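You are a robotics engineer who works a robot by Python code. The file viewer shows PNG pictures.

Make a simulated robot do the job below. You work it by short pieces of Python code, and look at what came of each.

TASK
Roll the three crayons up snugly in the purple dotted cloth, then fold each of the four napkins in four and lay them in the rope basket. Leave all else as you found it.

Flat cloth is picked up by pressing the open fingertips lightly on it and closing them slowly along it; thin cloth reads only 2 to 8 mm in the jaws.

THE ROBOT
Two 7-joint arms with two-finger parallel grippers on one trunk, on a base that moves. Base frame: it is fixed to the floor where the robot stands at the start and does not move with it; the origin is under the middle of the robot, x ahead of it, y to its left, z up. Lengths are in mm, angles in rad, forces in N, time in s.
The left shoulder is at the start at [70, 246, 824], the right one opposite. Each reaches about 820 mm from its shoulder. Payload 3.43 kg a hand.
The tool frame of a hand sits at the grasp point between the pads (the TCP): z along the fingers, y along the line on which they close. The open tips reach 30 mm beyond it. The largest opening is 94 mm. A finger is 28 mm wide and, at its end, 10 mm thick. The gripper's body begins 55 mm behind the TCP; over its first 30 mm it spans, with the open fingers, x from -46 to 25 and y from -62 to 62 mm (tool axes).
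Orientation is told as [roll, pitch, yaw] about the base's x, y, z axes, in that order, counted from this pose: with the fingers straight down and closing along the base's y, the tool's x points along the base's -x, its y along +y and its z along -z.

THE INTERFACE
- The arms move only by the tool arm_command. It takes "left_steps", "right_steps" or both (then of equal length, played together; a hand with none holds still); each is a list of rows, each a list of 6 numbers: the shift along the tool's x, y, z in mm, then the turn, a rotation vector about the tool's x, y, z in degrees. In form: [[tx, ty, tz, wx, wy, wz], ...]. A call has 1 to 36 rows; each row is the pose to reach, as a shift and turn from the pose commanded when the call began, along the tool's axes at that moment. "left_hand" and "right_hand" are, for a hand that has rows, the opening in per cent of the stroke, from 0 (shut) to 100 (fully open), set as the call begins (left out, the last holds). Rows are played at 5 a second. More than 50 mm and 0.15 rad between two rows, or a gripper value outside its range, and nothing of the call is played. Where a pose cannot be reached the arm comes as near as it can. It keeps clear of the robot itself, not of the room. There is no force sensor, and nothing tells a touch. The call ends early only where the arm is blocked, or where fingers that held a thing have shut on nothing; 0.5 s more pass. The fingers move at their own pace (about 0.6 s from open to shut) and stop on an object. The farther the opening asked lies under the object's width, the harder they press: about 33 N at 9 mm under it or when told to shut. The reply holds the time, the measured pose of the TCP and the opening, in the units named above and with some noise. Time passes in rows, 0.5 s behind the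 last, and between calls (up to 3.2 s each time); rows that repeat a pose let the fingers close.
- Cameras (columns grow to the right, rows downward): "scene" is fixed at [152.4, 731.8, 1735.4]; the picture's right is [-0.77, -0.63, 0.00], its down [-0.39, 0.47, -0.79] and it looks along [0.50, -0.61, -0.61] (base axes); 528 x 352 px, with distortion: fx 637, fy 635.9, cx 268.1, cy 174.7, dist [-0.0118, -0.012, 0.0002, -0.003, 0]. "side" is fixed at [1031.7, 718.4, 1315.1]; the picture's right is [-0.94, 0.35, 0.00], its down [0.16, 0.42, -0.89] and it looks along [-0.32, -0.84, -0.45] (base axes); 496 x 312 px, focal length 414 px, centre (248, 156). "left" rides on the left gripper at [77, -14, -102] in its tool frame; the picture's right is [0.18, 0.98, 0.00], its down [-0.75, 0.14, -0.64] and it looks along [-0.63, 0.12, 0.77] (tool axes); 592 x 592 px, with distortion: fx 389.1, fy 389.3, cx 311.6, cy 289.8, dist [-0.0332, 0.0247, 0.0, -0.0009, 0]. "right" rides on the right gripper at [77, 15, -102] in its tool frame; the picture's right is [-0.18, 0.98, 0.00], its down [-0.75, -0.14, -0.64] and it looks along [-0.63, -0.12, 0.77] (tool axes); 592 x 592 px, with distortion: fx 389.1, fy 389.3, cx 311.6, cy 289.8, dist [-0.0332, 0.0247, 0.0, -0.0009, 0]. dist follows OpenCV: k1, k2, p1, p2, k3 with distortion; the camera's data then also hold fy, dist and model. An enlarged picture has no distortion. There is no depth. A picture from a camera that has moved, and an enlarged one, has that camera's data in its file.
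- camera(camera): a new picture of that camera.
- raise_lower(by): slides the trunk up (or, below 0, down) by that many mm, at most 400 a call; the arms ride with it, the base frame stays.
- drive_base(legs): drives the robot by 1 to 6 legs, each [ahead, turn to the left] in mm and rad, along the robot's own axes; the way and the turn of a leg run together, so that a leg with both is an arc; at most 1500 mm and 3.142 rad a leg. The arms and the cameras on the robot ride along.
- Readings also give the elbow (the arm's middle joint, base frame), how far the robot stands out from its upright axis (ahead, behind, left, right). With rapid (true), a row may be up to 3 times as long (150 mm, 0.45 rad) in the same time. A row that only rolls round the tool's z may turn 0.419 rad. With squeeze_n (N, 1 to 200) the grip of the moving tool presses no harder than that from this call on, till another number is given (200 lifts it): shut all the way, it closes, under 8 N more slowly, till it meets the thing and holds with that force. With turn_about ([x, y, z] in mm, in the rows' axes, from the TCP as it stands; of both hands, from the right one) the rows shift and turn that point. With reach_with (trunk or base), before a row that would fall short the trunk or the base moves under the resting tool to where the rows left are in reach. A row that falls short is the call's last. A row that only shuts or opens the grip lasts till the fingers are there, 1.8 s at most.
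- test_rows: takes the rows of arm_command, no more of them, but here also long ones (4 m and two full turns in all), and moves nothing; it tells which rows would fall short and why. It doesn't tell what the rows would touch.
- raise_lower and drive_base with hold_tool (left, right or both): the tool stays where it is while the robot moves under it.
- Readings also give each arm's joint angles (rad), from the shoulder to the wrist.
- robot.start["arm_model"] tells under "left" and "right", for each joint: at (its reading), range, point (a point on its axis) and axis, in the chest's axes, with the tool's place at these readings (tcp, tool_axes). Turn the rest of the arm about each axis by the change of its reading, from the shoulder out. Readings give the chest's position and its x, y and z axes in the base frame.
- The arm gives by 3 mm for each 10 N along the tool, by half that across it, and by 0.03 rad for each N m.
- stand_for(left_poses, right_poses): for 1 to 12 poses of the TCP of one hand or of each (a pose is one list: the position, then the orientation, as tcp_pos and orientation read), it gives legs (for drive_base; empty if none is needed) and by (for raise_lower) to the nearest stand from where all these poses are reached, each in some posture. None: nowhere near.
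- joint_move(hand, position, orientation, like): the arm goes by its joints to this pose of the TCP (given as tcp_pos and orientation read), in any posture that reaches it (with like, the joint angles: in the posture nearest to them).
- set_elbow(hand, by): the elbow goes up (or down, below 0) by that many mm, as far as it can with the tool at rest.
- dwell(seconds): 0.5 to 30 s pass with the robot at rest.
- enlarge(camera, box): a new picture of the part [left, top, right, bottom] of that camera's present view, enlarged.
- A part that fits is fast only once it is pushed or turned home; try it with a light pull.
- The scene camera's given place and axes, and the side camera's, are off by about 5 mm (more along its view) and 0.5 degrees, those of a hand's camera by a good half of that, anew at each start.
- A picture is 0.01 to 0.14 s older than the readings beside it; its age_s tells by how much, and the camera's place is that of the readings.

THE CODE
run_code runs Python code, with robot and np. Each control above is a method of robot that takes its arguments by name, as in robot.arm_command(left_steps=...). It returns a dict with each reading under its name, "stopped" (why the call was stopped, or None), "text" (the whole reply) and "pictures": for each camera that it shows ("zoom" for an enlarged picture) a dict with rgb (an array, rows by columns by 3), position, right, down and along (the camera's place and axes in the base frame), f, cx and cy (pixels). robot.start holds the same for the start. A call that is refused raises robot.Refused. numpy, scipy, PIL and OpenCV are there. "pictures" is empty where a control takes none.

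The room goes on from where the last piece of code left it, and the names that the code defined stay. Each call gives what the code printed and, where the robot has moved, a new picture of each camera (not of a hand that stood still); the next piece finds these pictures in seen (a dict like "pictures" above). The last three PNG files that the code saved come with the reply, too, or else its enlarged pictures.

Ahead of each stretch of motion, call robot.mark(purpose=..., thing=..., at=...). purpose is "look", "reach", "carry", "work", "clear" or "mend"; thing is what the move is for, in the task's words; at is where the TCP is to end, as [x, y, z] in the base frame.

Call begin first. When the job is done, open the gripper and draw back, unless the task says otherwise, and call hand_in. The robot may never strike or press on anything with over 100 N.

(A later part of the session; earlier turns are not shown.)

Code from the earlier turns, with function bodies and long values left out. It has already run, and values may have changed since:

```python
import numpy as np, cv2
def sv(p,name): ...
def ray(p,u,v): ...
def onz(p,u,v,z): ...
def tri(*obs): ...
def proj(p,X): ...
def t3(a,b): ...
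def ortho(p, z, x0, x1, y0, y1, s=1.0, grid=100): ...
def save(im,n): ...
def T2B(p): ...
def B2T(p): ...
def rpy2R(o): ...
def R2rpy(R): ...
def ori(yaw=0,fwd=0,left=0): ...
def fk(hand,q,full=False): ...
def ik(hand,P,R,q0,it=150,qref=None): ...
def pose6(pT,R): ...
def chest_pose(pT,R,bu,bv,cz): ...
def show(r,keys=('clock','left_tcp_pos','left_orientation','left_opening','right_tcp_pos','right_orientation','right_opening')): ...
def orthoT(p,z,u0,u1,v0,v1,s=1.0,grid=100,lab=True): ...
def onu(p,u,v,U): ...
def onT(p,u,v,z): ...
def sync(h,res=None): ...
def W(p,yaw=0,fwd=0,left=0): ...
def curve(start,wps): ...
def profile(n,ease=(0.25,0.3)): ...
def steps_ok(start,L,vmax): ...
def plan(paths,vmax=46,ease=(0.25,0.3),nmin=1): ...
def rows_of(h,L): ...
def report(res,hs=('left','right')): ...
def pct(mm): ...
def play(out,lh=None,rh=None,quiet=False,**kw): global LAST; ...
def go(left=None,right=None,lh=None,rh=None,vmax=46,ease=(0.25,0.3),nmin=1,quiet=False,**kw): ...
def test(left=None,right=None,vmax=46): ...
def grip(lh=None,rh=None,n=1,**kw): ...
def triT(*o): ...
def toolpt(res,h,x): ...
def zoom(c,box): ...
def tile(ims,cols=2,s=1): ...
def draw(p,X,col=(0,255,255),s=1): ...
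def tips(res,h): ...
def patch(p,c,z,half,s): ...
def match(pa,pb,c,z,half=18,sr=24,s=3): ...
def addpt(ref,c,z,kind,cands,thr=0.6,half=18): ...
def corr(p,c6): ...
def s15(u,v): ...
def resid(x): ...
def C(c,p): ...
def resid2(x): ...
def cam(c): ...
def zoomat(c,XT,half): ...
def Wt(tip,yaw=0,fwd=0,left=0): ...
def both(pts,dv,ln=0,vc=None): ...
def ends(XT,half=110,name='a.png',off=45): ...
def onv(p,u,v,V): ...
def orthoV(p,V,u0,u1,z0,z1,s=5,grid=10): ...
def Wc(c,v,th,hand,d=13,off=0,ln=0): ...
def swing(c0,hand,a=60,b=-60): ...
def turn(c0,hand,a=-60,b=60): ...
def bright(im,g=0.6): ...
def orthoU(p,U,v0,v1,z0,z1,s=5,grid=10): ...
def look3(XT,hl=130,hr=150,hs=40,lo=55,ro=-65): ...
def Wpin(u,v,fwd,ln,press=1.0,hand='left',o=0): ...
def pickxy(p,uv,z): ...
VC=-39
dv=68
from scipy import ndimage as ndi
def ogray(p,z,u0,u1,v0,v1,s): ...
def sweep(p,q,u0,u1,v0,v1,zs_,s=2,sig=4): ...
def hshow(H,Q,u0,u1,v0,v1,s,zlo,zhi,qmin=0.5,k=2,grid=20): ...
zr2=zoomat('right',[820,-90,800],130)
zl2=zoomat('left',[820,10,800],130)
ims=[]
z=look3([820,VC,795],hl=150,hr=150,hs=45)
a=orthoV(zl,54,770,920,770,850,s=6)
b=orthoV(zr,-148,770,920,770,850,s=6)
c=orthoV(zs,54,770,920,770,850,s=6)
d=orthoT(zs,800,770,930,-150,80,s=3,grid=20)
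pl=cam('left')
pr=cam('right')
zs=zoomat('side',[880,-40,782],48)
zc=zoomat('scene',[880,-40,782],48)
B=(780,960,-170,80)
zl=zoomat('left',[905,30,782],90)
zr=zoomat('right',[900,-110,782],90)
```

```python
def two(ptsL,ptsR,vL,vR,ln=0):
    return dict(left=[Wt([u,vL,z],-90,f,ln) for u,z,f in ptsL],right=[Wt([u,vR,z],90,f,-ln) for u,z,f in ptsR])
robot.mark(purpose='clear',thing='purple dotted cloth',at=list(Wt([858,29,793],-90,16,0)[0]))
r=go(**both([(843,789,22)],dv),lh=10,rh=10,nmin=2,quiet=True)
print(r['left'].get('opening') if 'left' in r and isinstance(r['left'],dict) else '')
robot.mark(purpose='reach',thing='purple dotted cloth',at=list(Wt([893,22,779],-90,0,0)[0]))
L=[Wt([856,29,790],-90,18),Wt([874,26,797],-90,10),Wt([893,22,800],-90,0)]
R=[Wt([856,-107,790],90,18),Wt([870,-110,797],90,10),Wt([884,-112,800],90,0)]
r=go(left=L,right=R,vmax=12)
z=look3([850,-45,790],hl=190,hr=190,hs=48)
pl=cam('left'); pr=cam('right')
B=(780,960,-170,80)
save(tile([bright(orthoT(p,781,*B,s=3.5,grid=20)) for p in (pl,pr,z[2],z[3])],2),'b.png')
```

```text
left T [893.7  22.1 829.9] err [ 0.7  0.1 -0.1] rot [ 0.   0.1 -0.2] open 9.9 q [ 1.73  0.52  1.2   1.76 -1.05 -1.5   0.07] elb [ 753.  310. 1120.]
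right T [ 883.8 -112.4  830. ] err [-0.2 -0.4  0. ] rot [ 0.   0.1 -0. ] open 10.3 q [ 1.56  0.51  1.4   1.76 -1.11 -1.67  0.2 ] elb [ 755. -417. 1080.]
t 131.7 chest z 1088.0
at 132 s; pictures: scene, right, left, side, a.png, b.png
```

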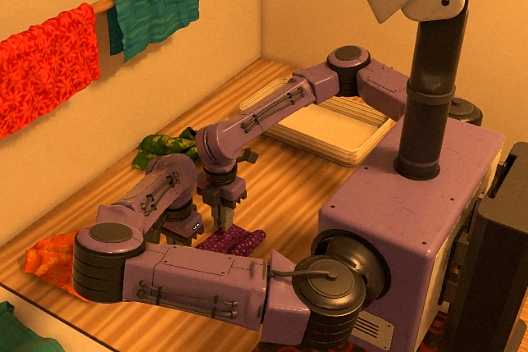

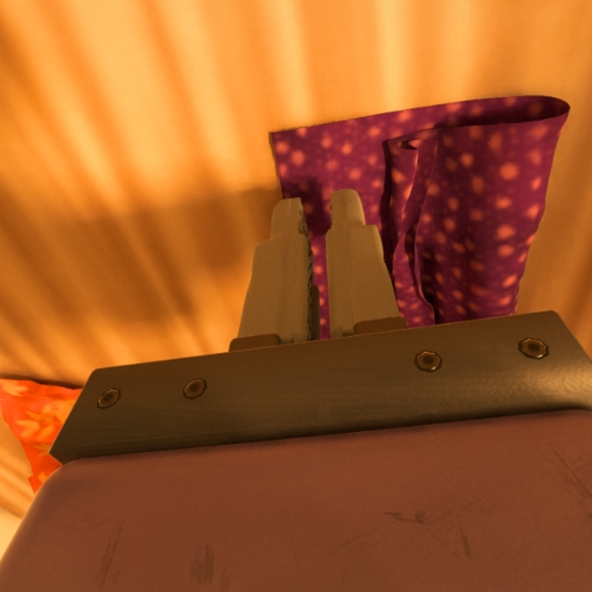

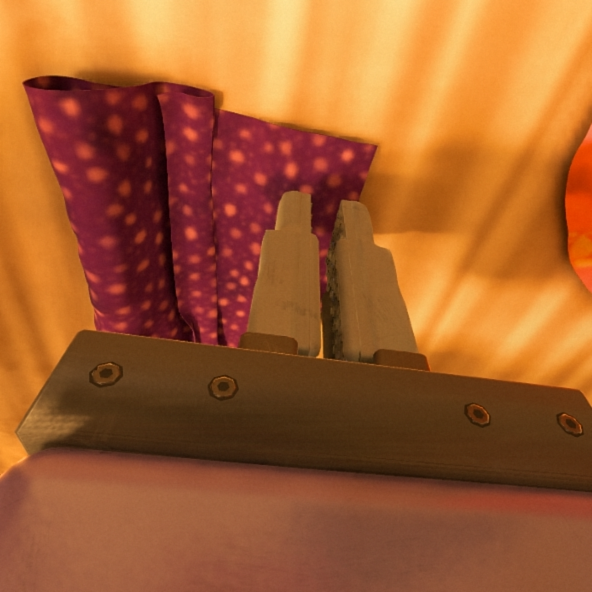

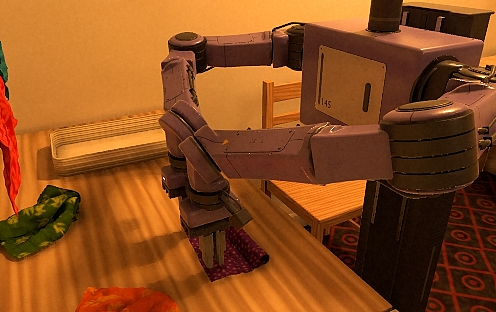

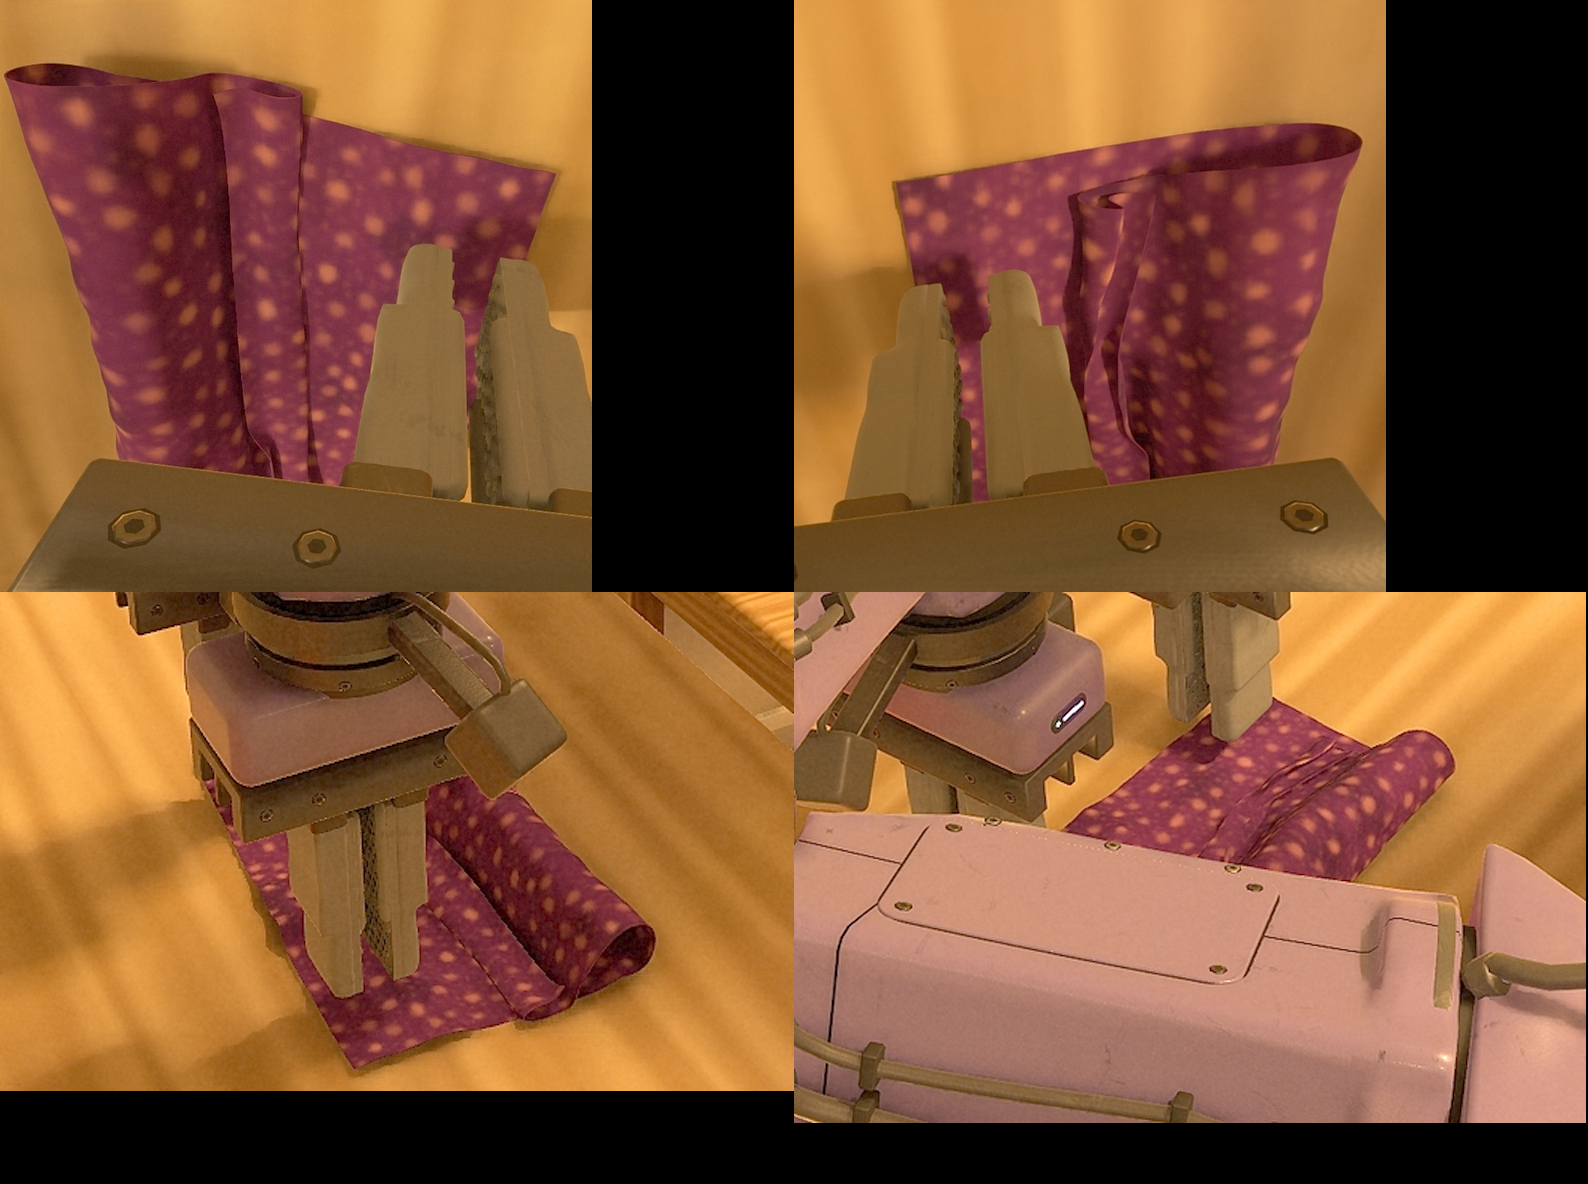

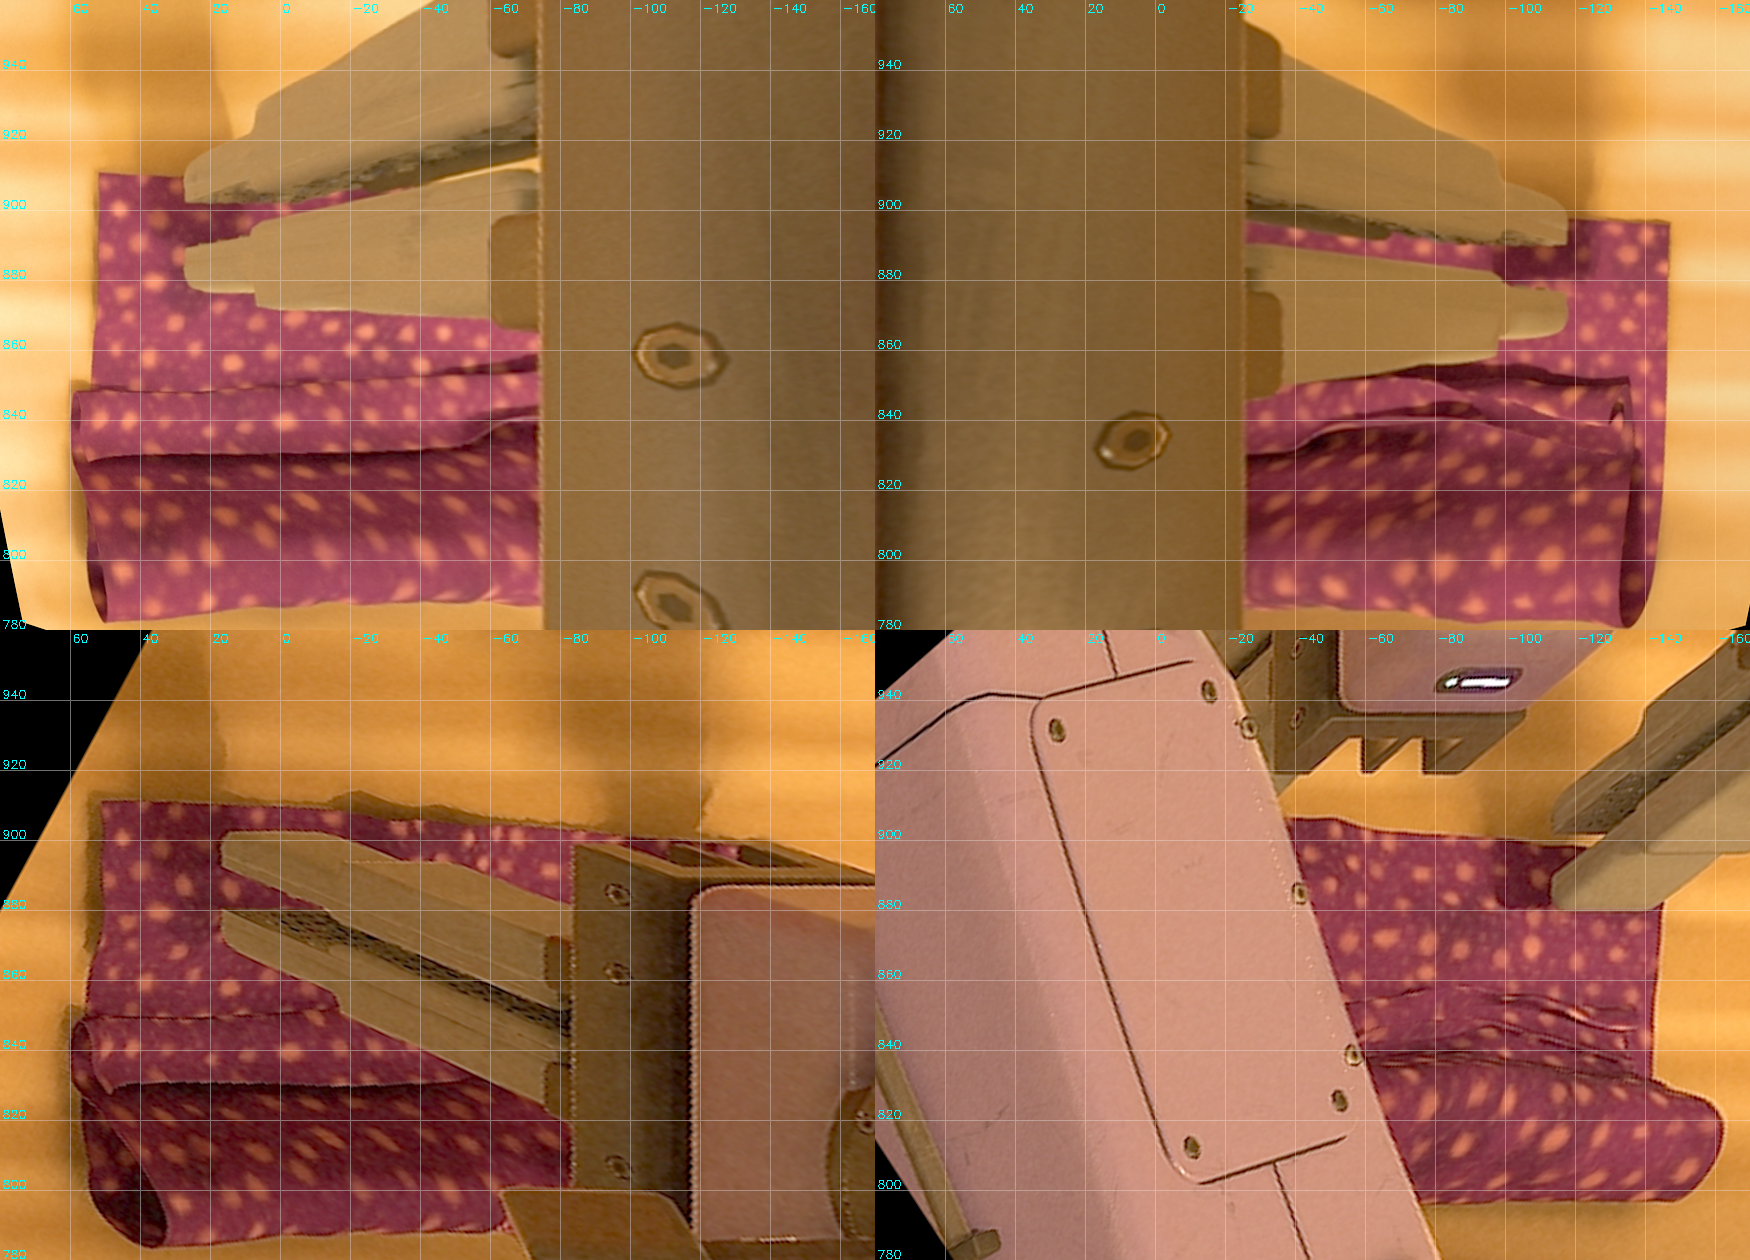

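```python
r=go(left=[Wt([894.5,22,779.3],-90,0)],right=[Wt([884.5,-112,779.3],90,0)],lh=24,rh=24,vmax=7,nmin=4)
r=grip(lh=0,rh=0,squeeze_n=6)
z=look3([880,-45,785],hl=150,hr=150,hs=48)
```

```text
left T [895.2  21.7 810.9] err [ 0.7 -0.3  1.6] rot [ 0.   0.1 -0.2] open 23.9 q [ 1.68  0.51  1.2   1.74 -1.1  -1.48  0.06] elb [ 755.  307. 1107.]
right T [ 884.  -112.2  810.8] err [-0.5 -0.2  1.5] rot [0. 0. 0.] open 24.3 q [ 1.52  0.5   1.39  1.74 -1.16 -1.64  0.18] elb [ 755. -414. 1069.]
t 132.9 chest z 1089.7
left T [894.9  21.6 810.9] err [ 0.4 -0.4  1.6] rot [-0.1 -0.1 -0.2] open 1.9 q [ 1.68  0.51  1.2   1.74 -1.1  -1.47  0.06] elb [ 755.  308. 1108.]
right T [ 883.8 -112.2  810.8] err [-0.7 -0.2  1.5] rot [ 0.  -0.2  0.2] open 2.3 q [ 1.52  0.5   1.38  1.75 -1.17 -1.64  0.18] elb [ 755. -415. 1070.]
t 135.3 chest z 1089.5
at 135 s; pictures: scene, right, left, side, a.png
```

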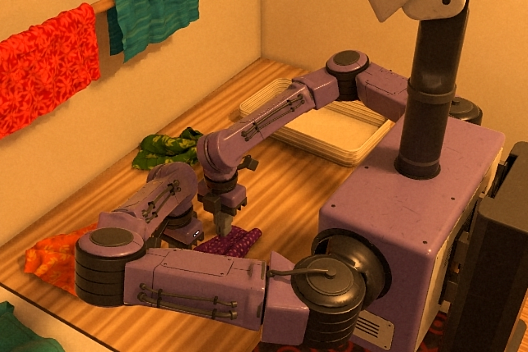

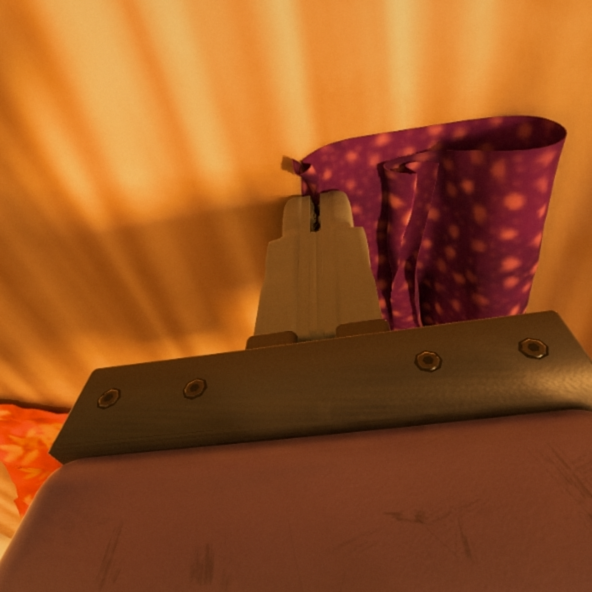

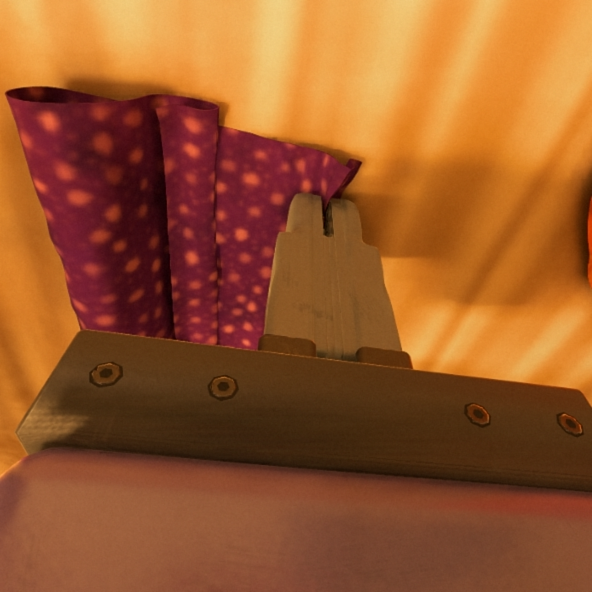

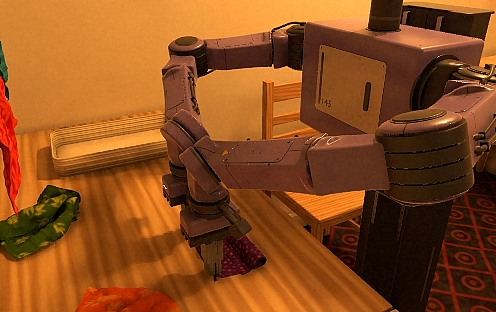

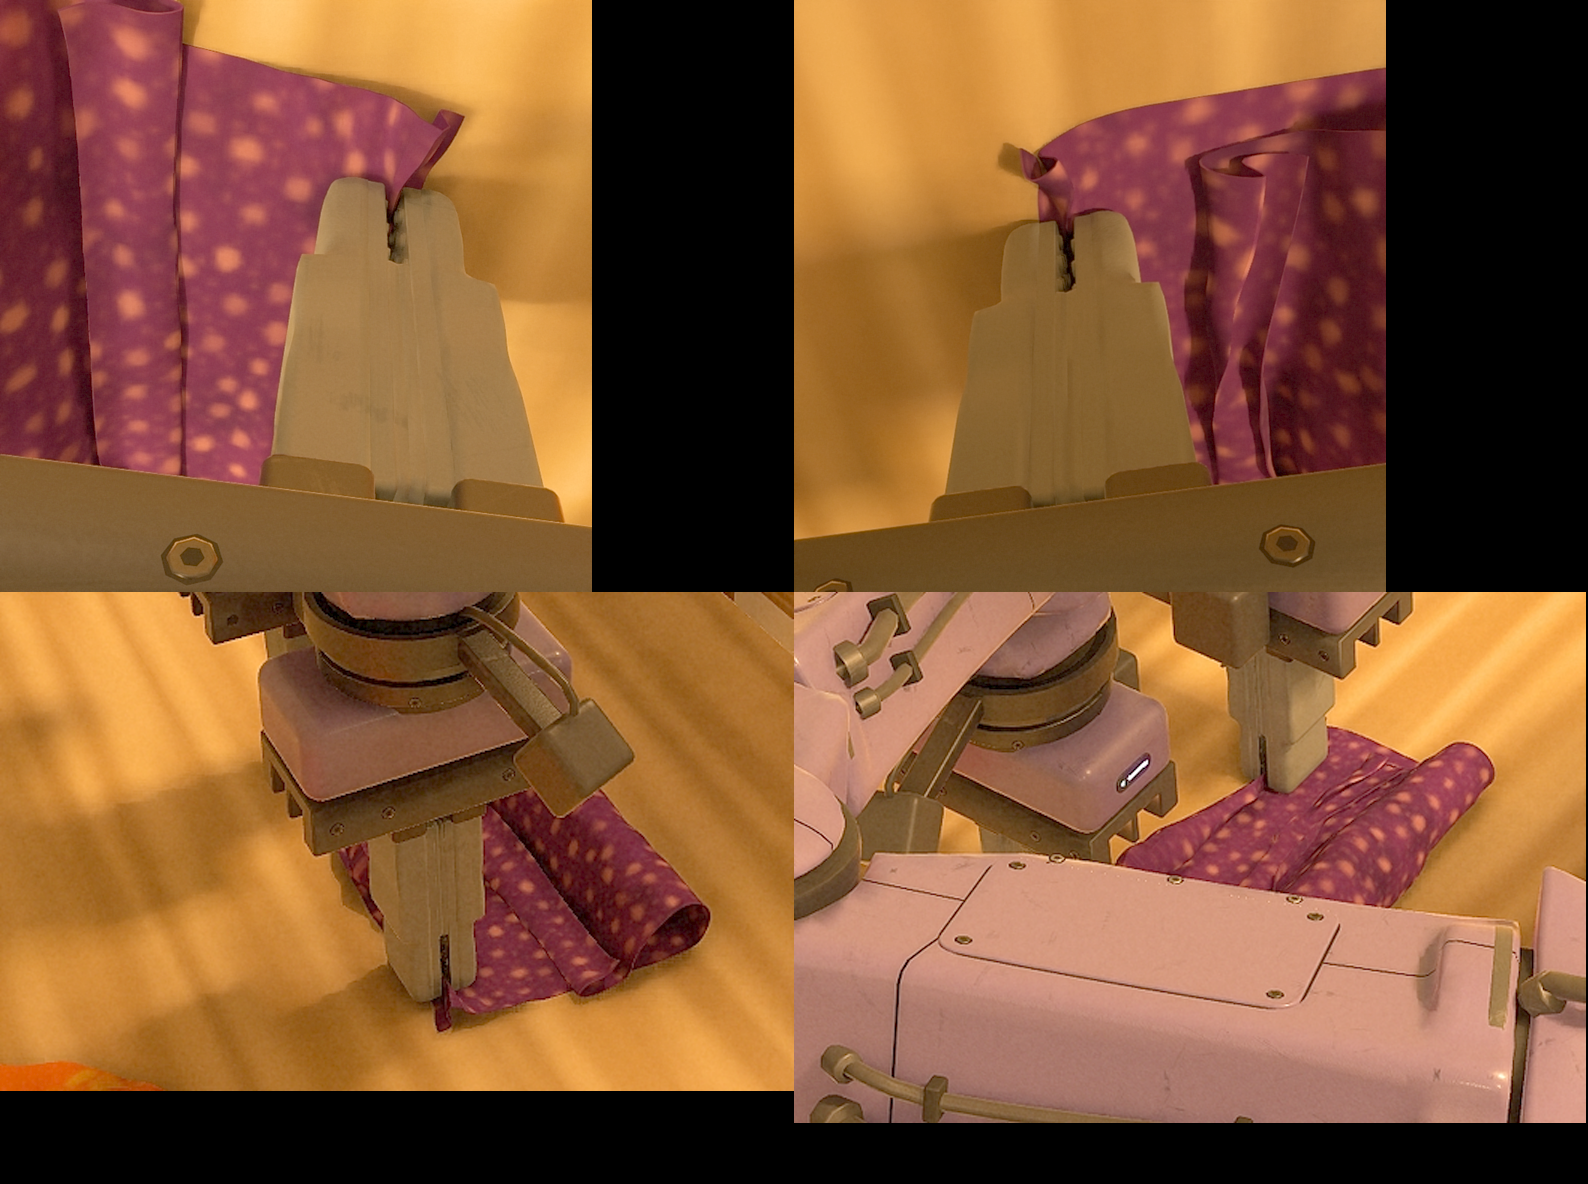

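```python
pl=cam('left'); pr=cam('right'); zs=zoomat('side',[840,-40,790],48); zc=zoomat('scene',[840,-40,790],48)
B=(770,920,-170,80)
save(tile([bright(orthoT(p,z_,*B,s=3.5,grid=10)) for p,z_ in ((pl,783),(pr,783),(zs,783),(zc,783))],2),'a.png')
a=orthoV(zs,54,780,920,770,850,s=6); save(a,'b.png')
vL,vR=22,-112
P=[(880,812,0),(850,835,-5),(826,850,-10),(800,862,-22),(775,845,-30),(757,815,-30),(752,790,-22)]
d=two(P,P,vL,vR); t=test(d['left'],d['right'])
```

```text
10 rows: left hand would fall short: row 7 (row 7: joint 4 at its end (1 is at the shoulder); short by 12.0 mm and 0.017 rad; another posture of the arm reaches the last pose; with reach_with the robot looks for a place from which the rows are in reach)
at 135 s; pictures: scene, side, a.png, b.png
```

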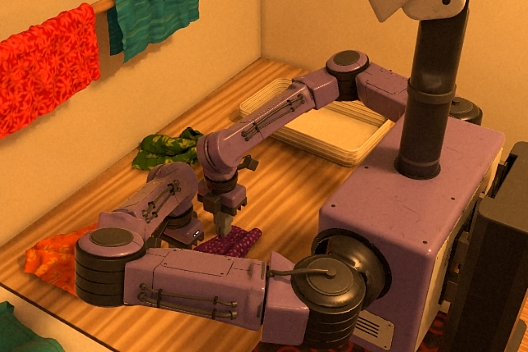

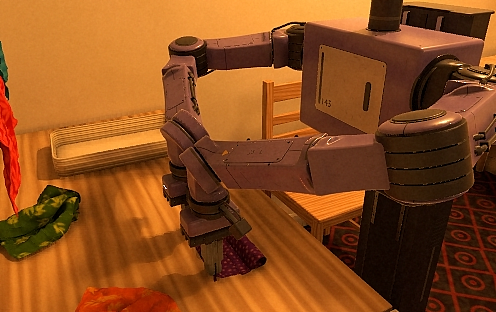

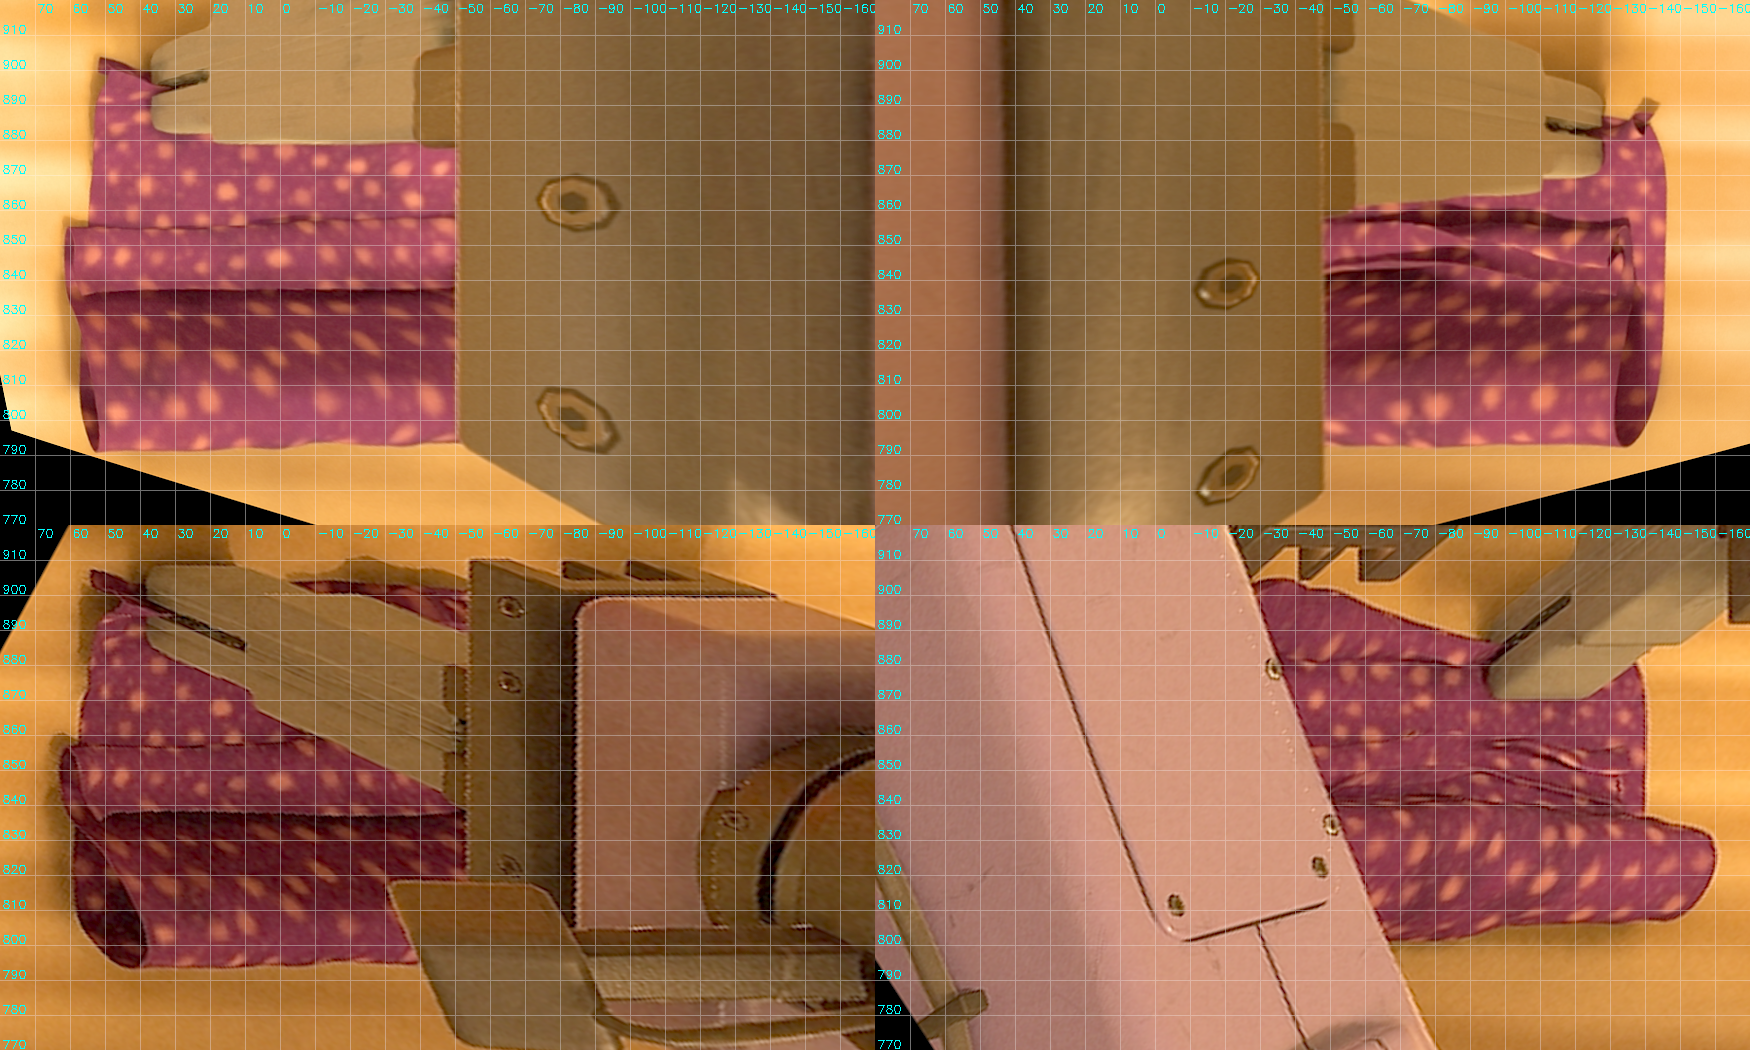

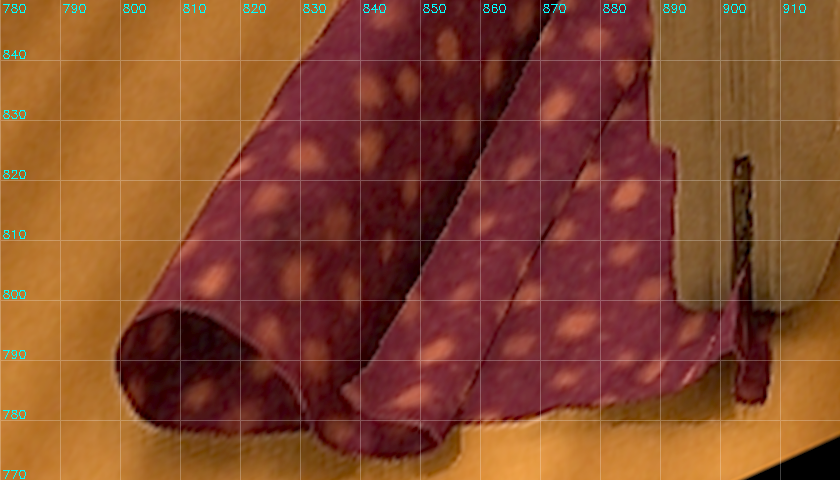

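```python
for k in (1.0,0.8,0.6):
    P=[(880,815,0),(852,840,-5*k),(826,856,-10*k),(805,862,-22*k),(782,848,-30*k),(766,820,-30*k),(766,797,-25*k)]
    d=two(P,P,vL,vR); t=test(d['left'],d['right'],vmax=15)
print(robot.start['arm_model']['left'])
```

```text
27 rows: left hand would fall short: row 21 (row 21: joint 4 at its end (1 is at the shoulder); short by 13.0 mm and 0.0 rad; another posture of the arm reaches the last pose; with reach_with the robot looks for a place from which the rows are in reach)
25 rows: every row is in reach
23 rows: every row is in reach
{'at': [2.64557, 0.69866, 1.10113, 1.60117, 0.07871, -2.33368, 1.68023], 'range': [[-1.15192, 2.96706], [-0.40143, 2.56563], [-2.56563, 2.56563], [0.03491, 2.51327], [-2.86234, 2.86234], [-2.86234, 2.86234], [-3.00197, 3.00197]], 'point': [[69.9, 177.1, 0.1], [69.9, 246.3, 0.1], [101.6, 302.1, 58.6], [195.3, 412.2, 203.6], [277.3, 355.6, 252.6], [427.3, 195.9, 313.7], [427.4, 195.9, 258.7]], 'axis': [[0.0, -1.0, 0.0], [-0.8795, 0.0, 0.4759], [-0.3644, -0.6432, -0.6735], [0.6458, 0.3465, -0.6804], [-0.6596, 0.702, -0.2685], [-0.8612, 0.0943, 0.4994], [-0.0009, -0.0001, 1.0]], 'slides': [False, False, False, False, False, False, False], 'tcp': [427.5, 195.9, 123.7], 'tool_axes': [[-1.0, -0.0002, -0.0009], [-0.0002, 1.0, 0.0002], [0.0009, 0.0001, -1.0]]}
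at 135 s; pictures: scene, side
```

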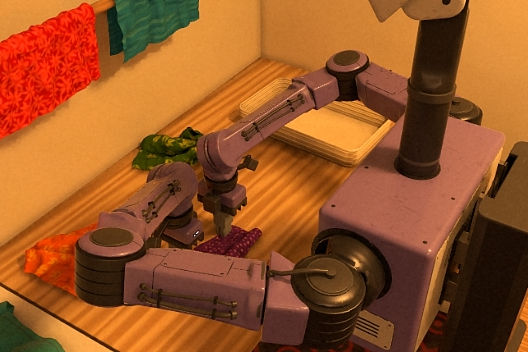

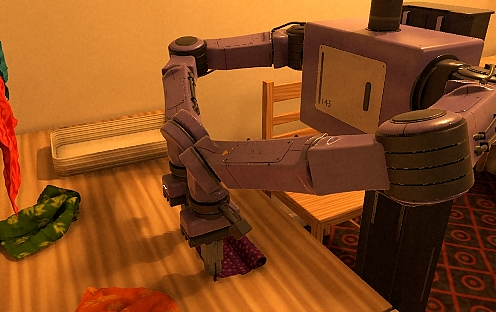

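```python
robot.mark(purpose='work',thing='purple dotted cloth',at=list(Wt([770,vL,795],-90,-20,0)[0]))
PL=[(892,797,0),(884,815,0),(862,837,0),(838,849,-3),(824,858,-6)]
PR=[(882,795,0),(876,811,0),(857,830,0),(837,841,-3),(824,851,-6)]
r=go(**two(PL,PR,vL,vR),vmax=9,squeeze_n=15)
z=look3([815,-45,800],hl=170,hr=170,hs=45)
zl,zr,zs,zc=z
a=orthoV(zl,56,760,880,765,865,s=5); b=orthoV(zr,-141,760,880,765,865,s=5); c=orthoV(zs,56,760,880,765,865,s=5)
save(tile([a,b,c],3),'b.png')
```

```text
left T [821.1  21.5 887.5] err [ 0.2 -0.5 -0.3] rot [ 0.1 -0.  -0.2] open 1.9 q [ 1.91  0.62  1.21  2.13 -1.08 -1.53  0.34] elb [ 730.  338. 1163.]
right T [ 820.6 -111.9  880.8] err [-0.3  0.1 -0. ] rot [-0.1  0.3  0.2] open 1.9 q [ 1.71  0.59  1.38  2.09 -1.11 -1.69  0.44] elb [ 743. -439. 1120.]
t 139.1 chest z 1089.4
at 139 s; pictures: scene, right, left, side, a.png, b.png
```

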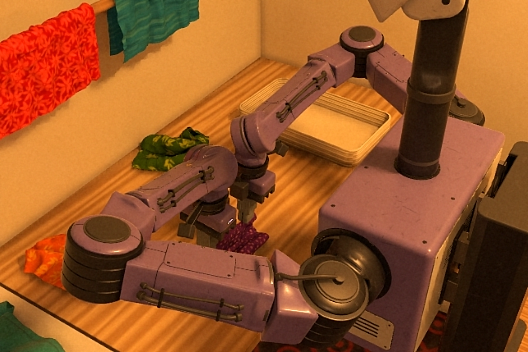

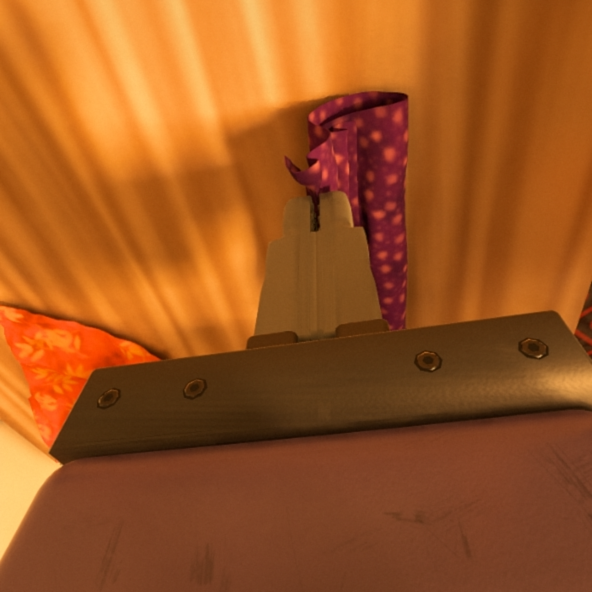

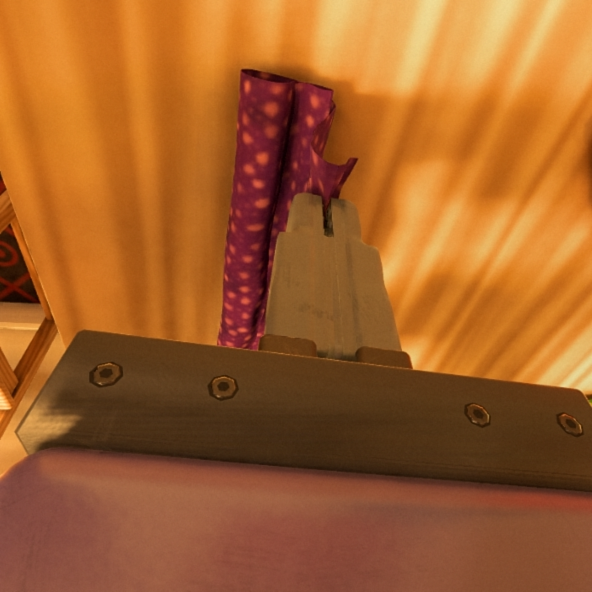

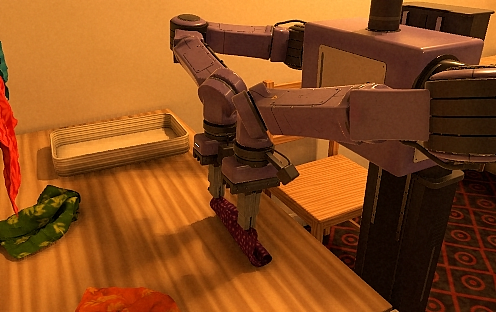

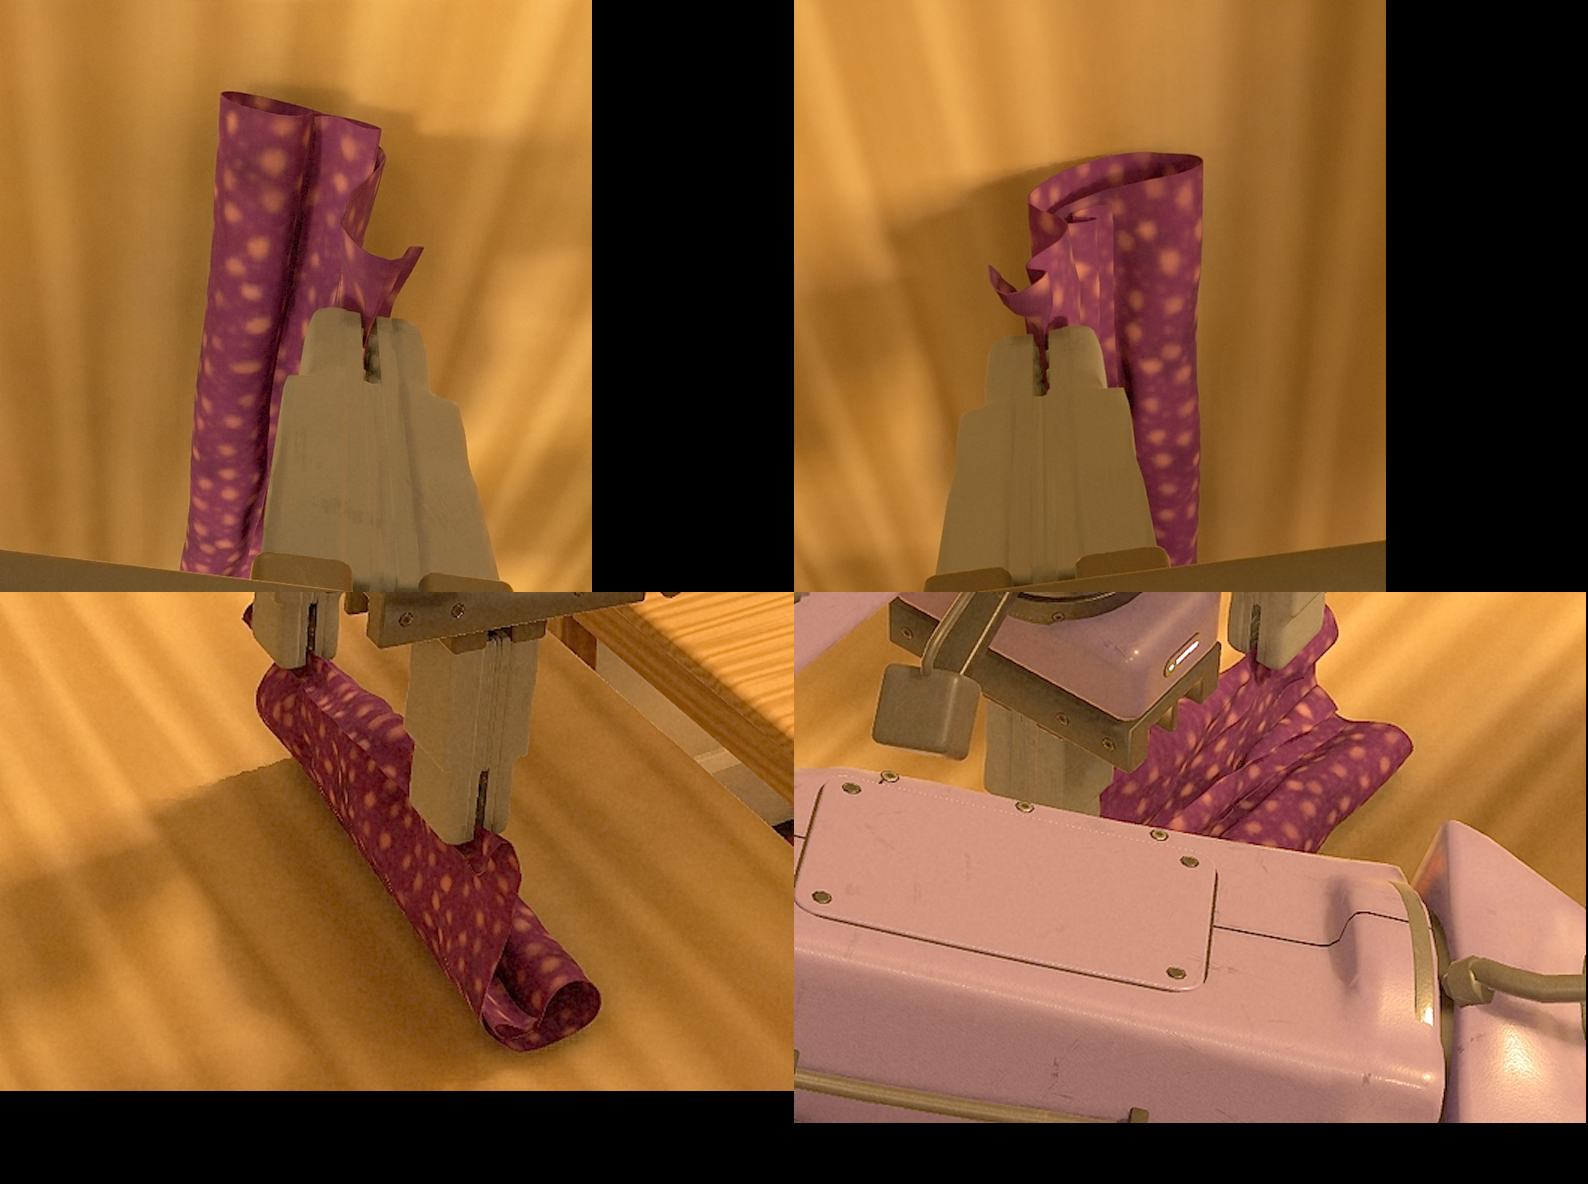

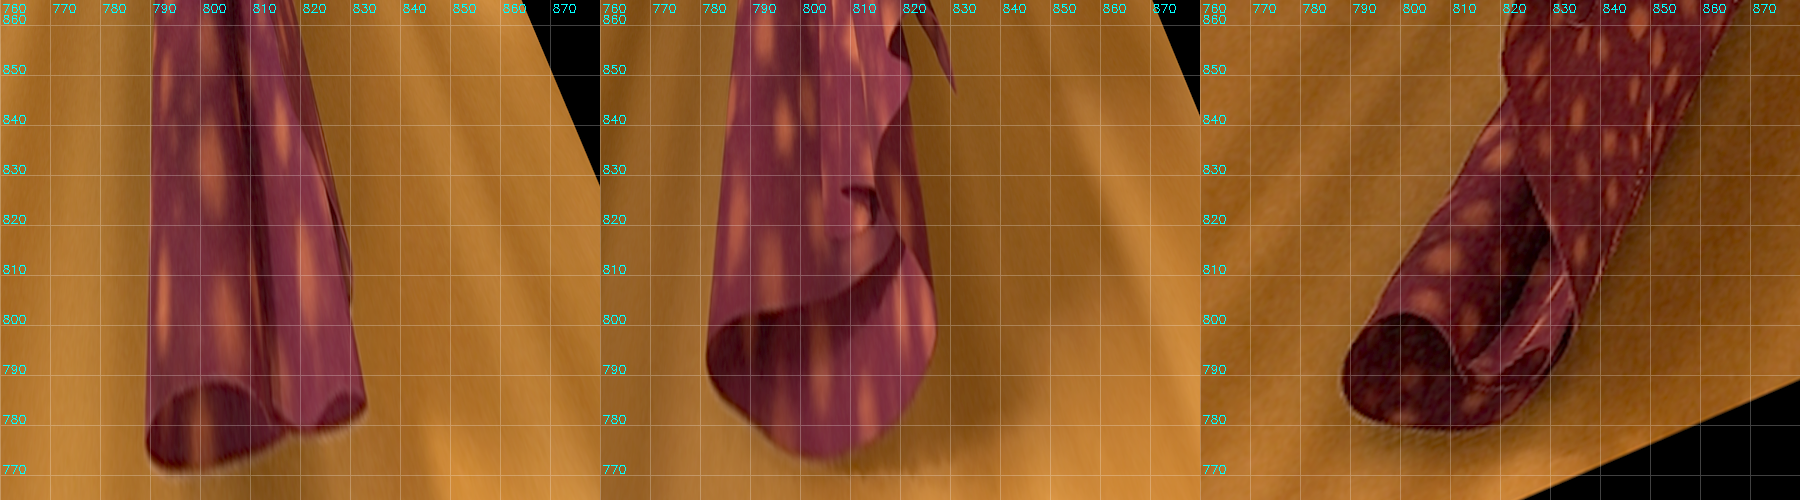

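```python
zs=zoomat('side',[815,-45,805],36); zc=zoomat('scene',[810,-95,805],26)
B=(760,880,-170,80)
save(tile([bright(orthoT(p,z_,*B,s=3.5,grid=10)) for p,z_ in ((zl,790),(zr,790),(zs,784),(zc,784))],2),'a.png')
save(tile([cv2.resize(bright(zs['rgb']),None,fx=1.8,fy=1.8,interpolation=cv2.INTER_CUBIC),cv2.resize(bright(zc['rgb']),None,fx=1.7,fy=1.7,interpolation=cv2.INTER_CUBIC)],2),'b.png')
z1=zoomat('left',[808,30,795],75); z2=zoomat('right',[805,-115,800],75)
save(tile([bright(z1['rgb']),bright(z2['rgb'])],2,1.4),'c.png')
```

```text
at 139 s; pictures: a.png, b.png, c.png
```

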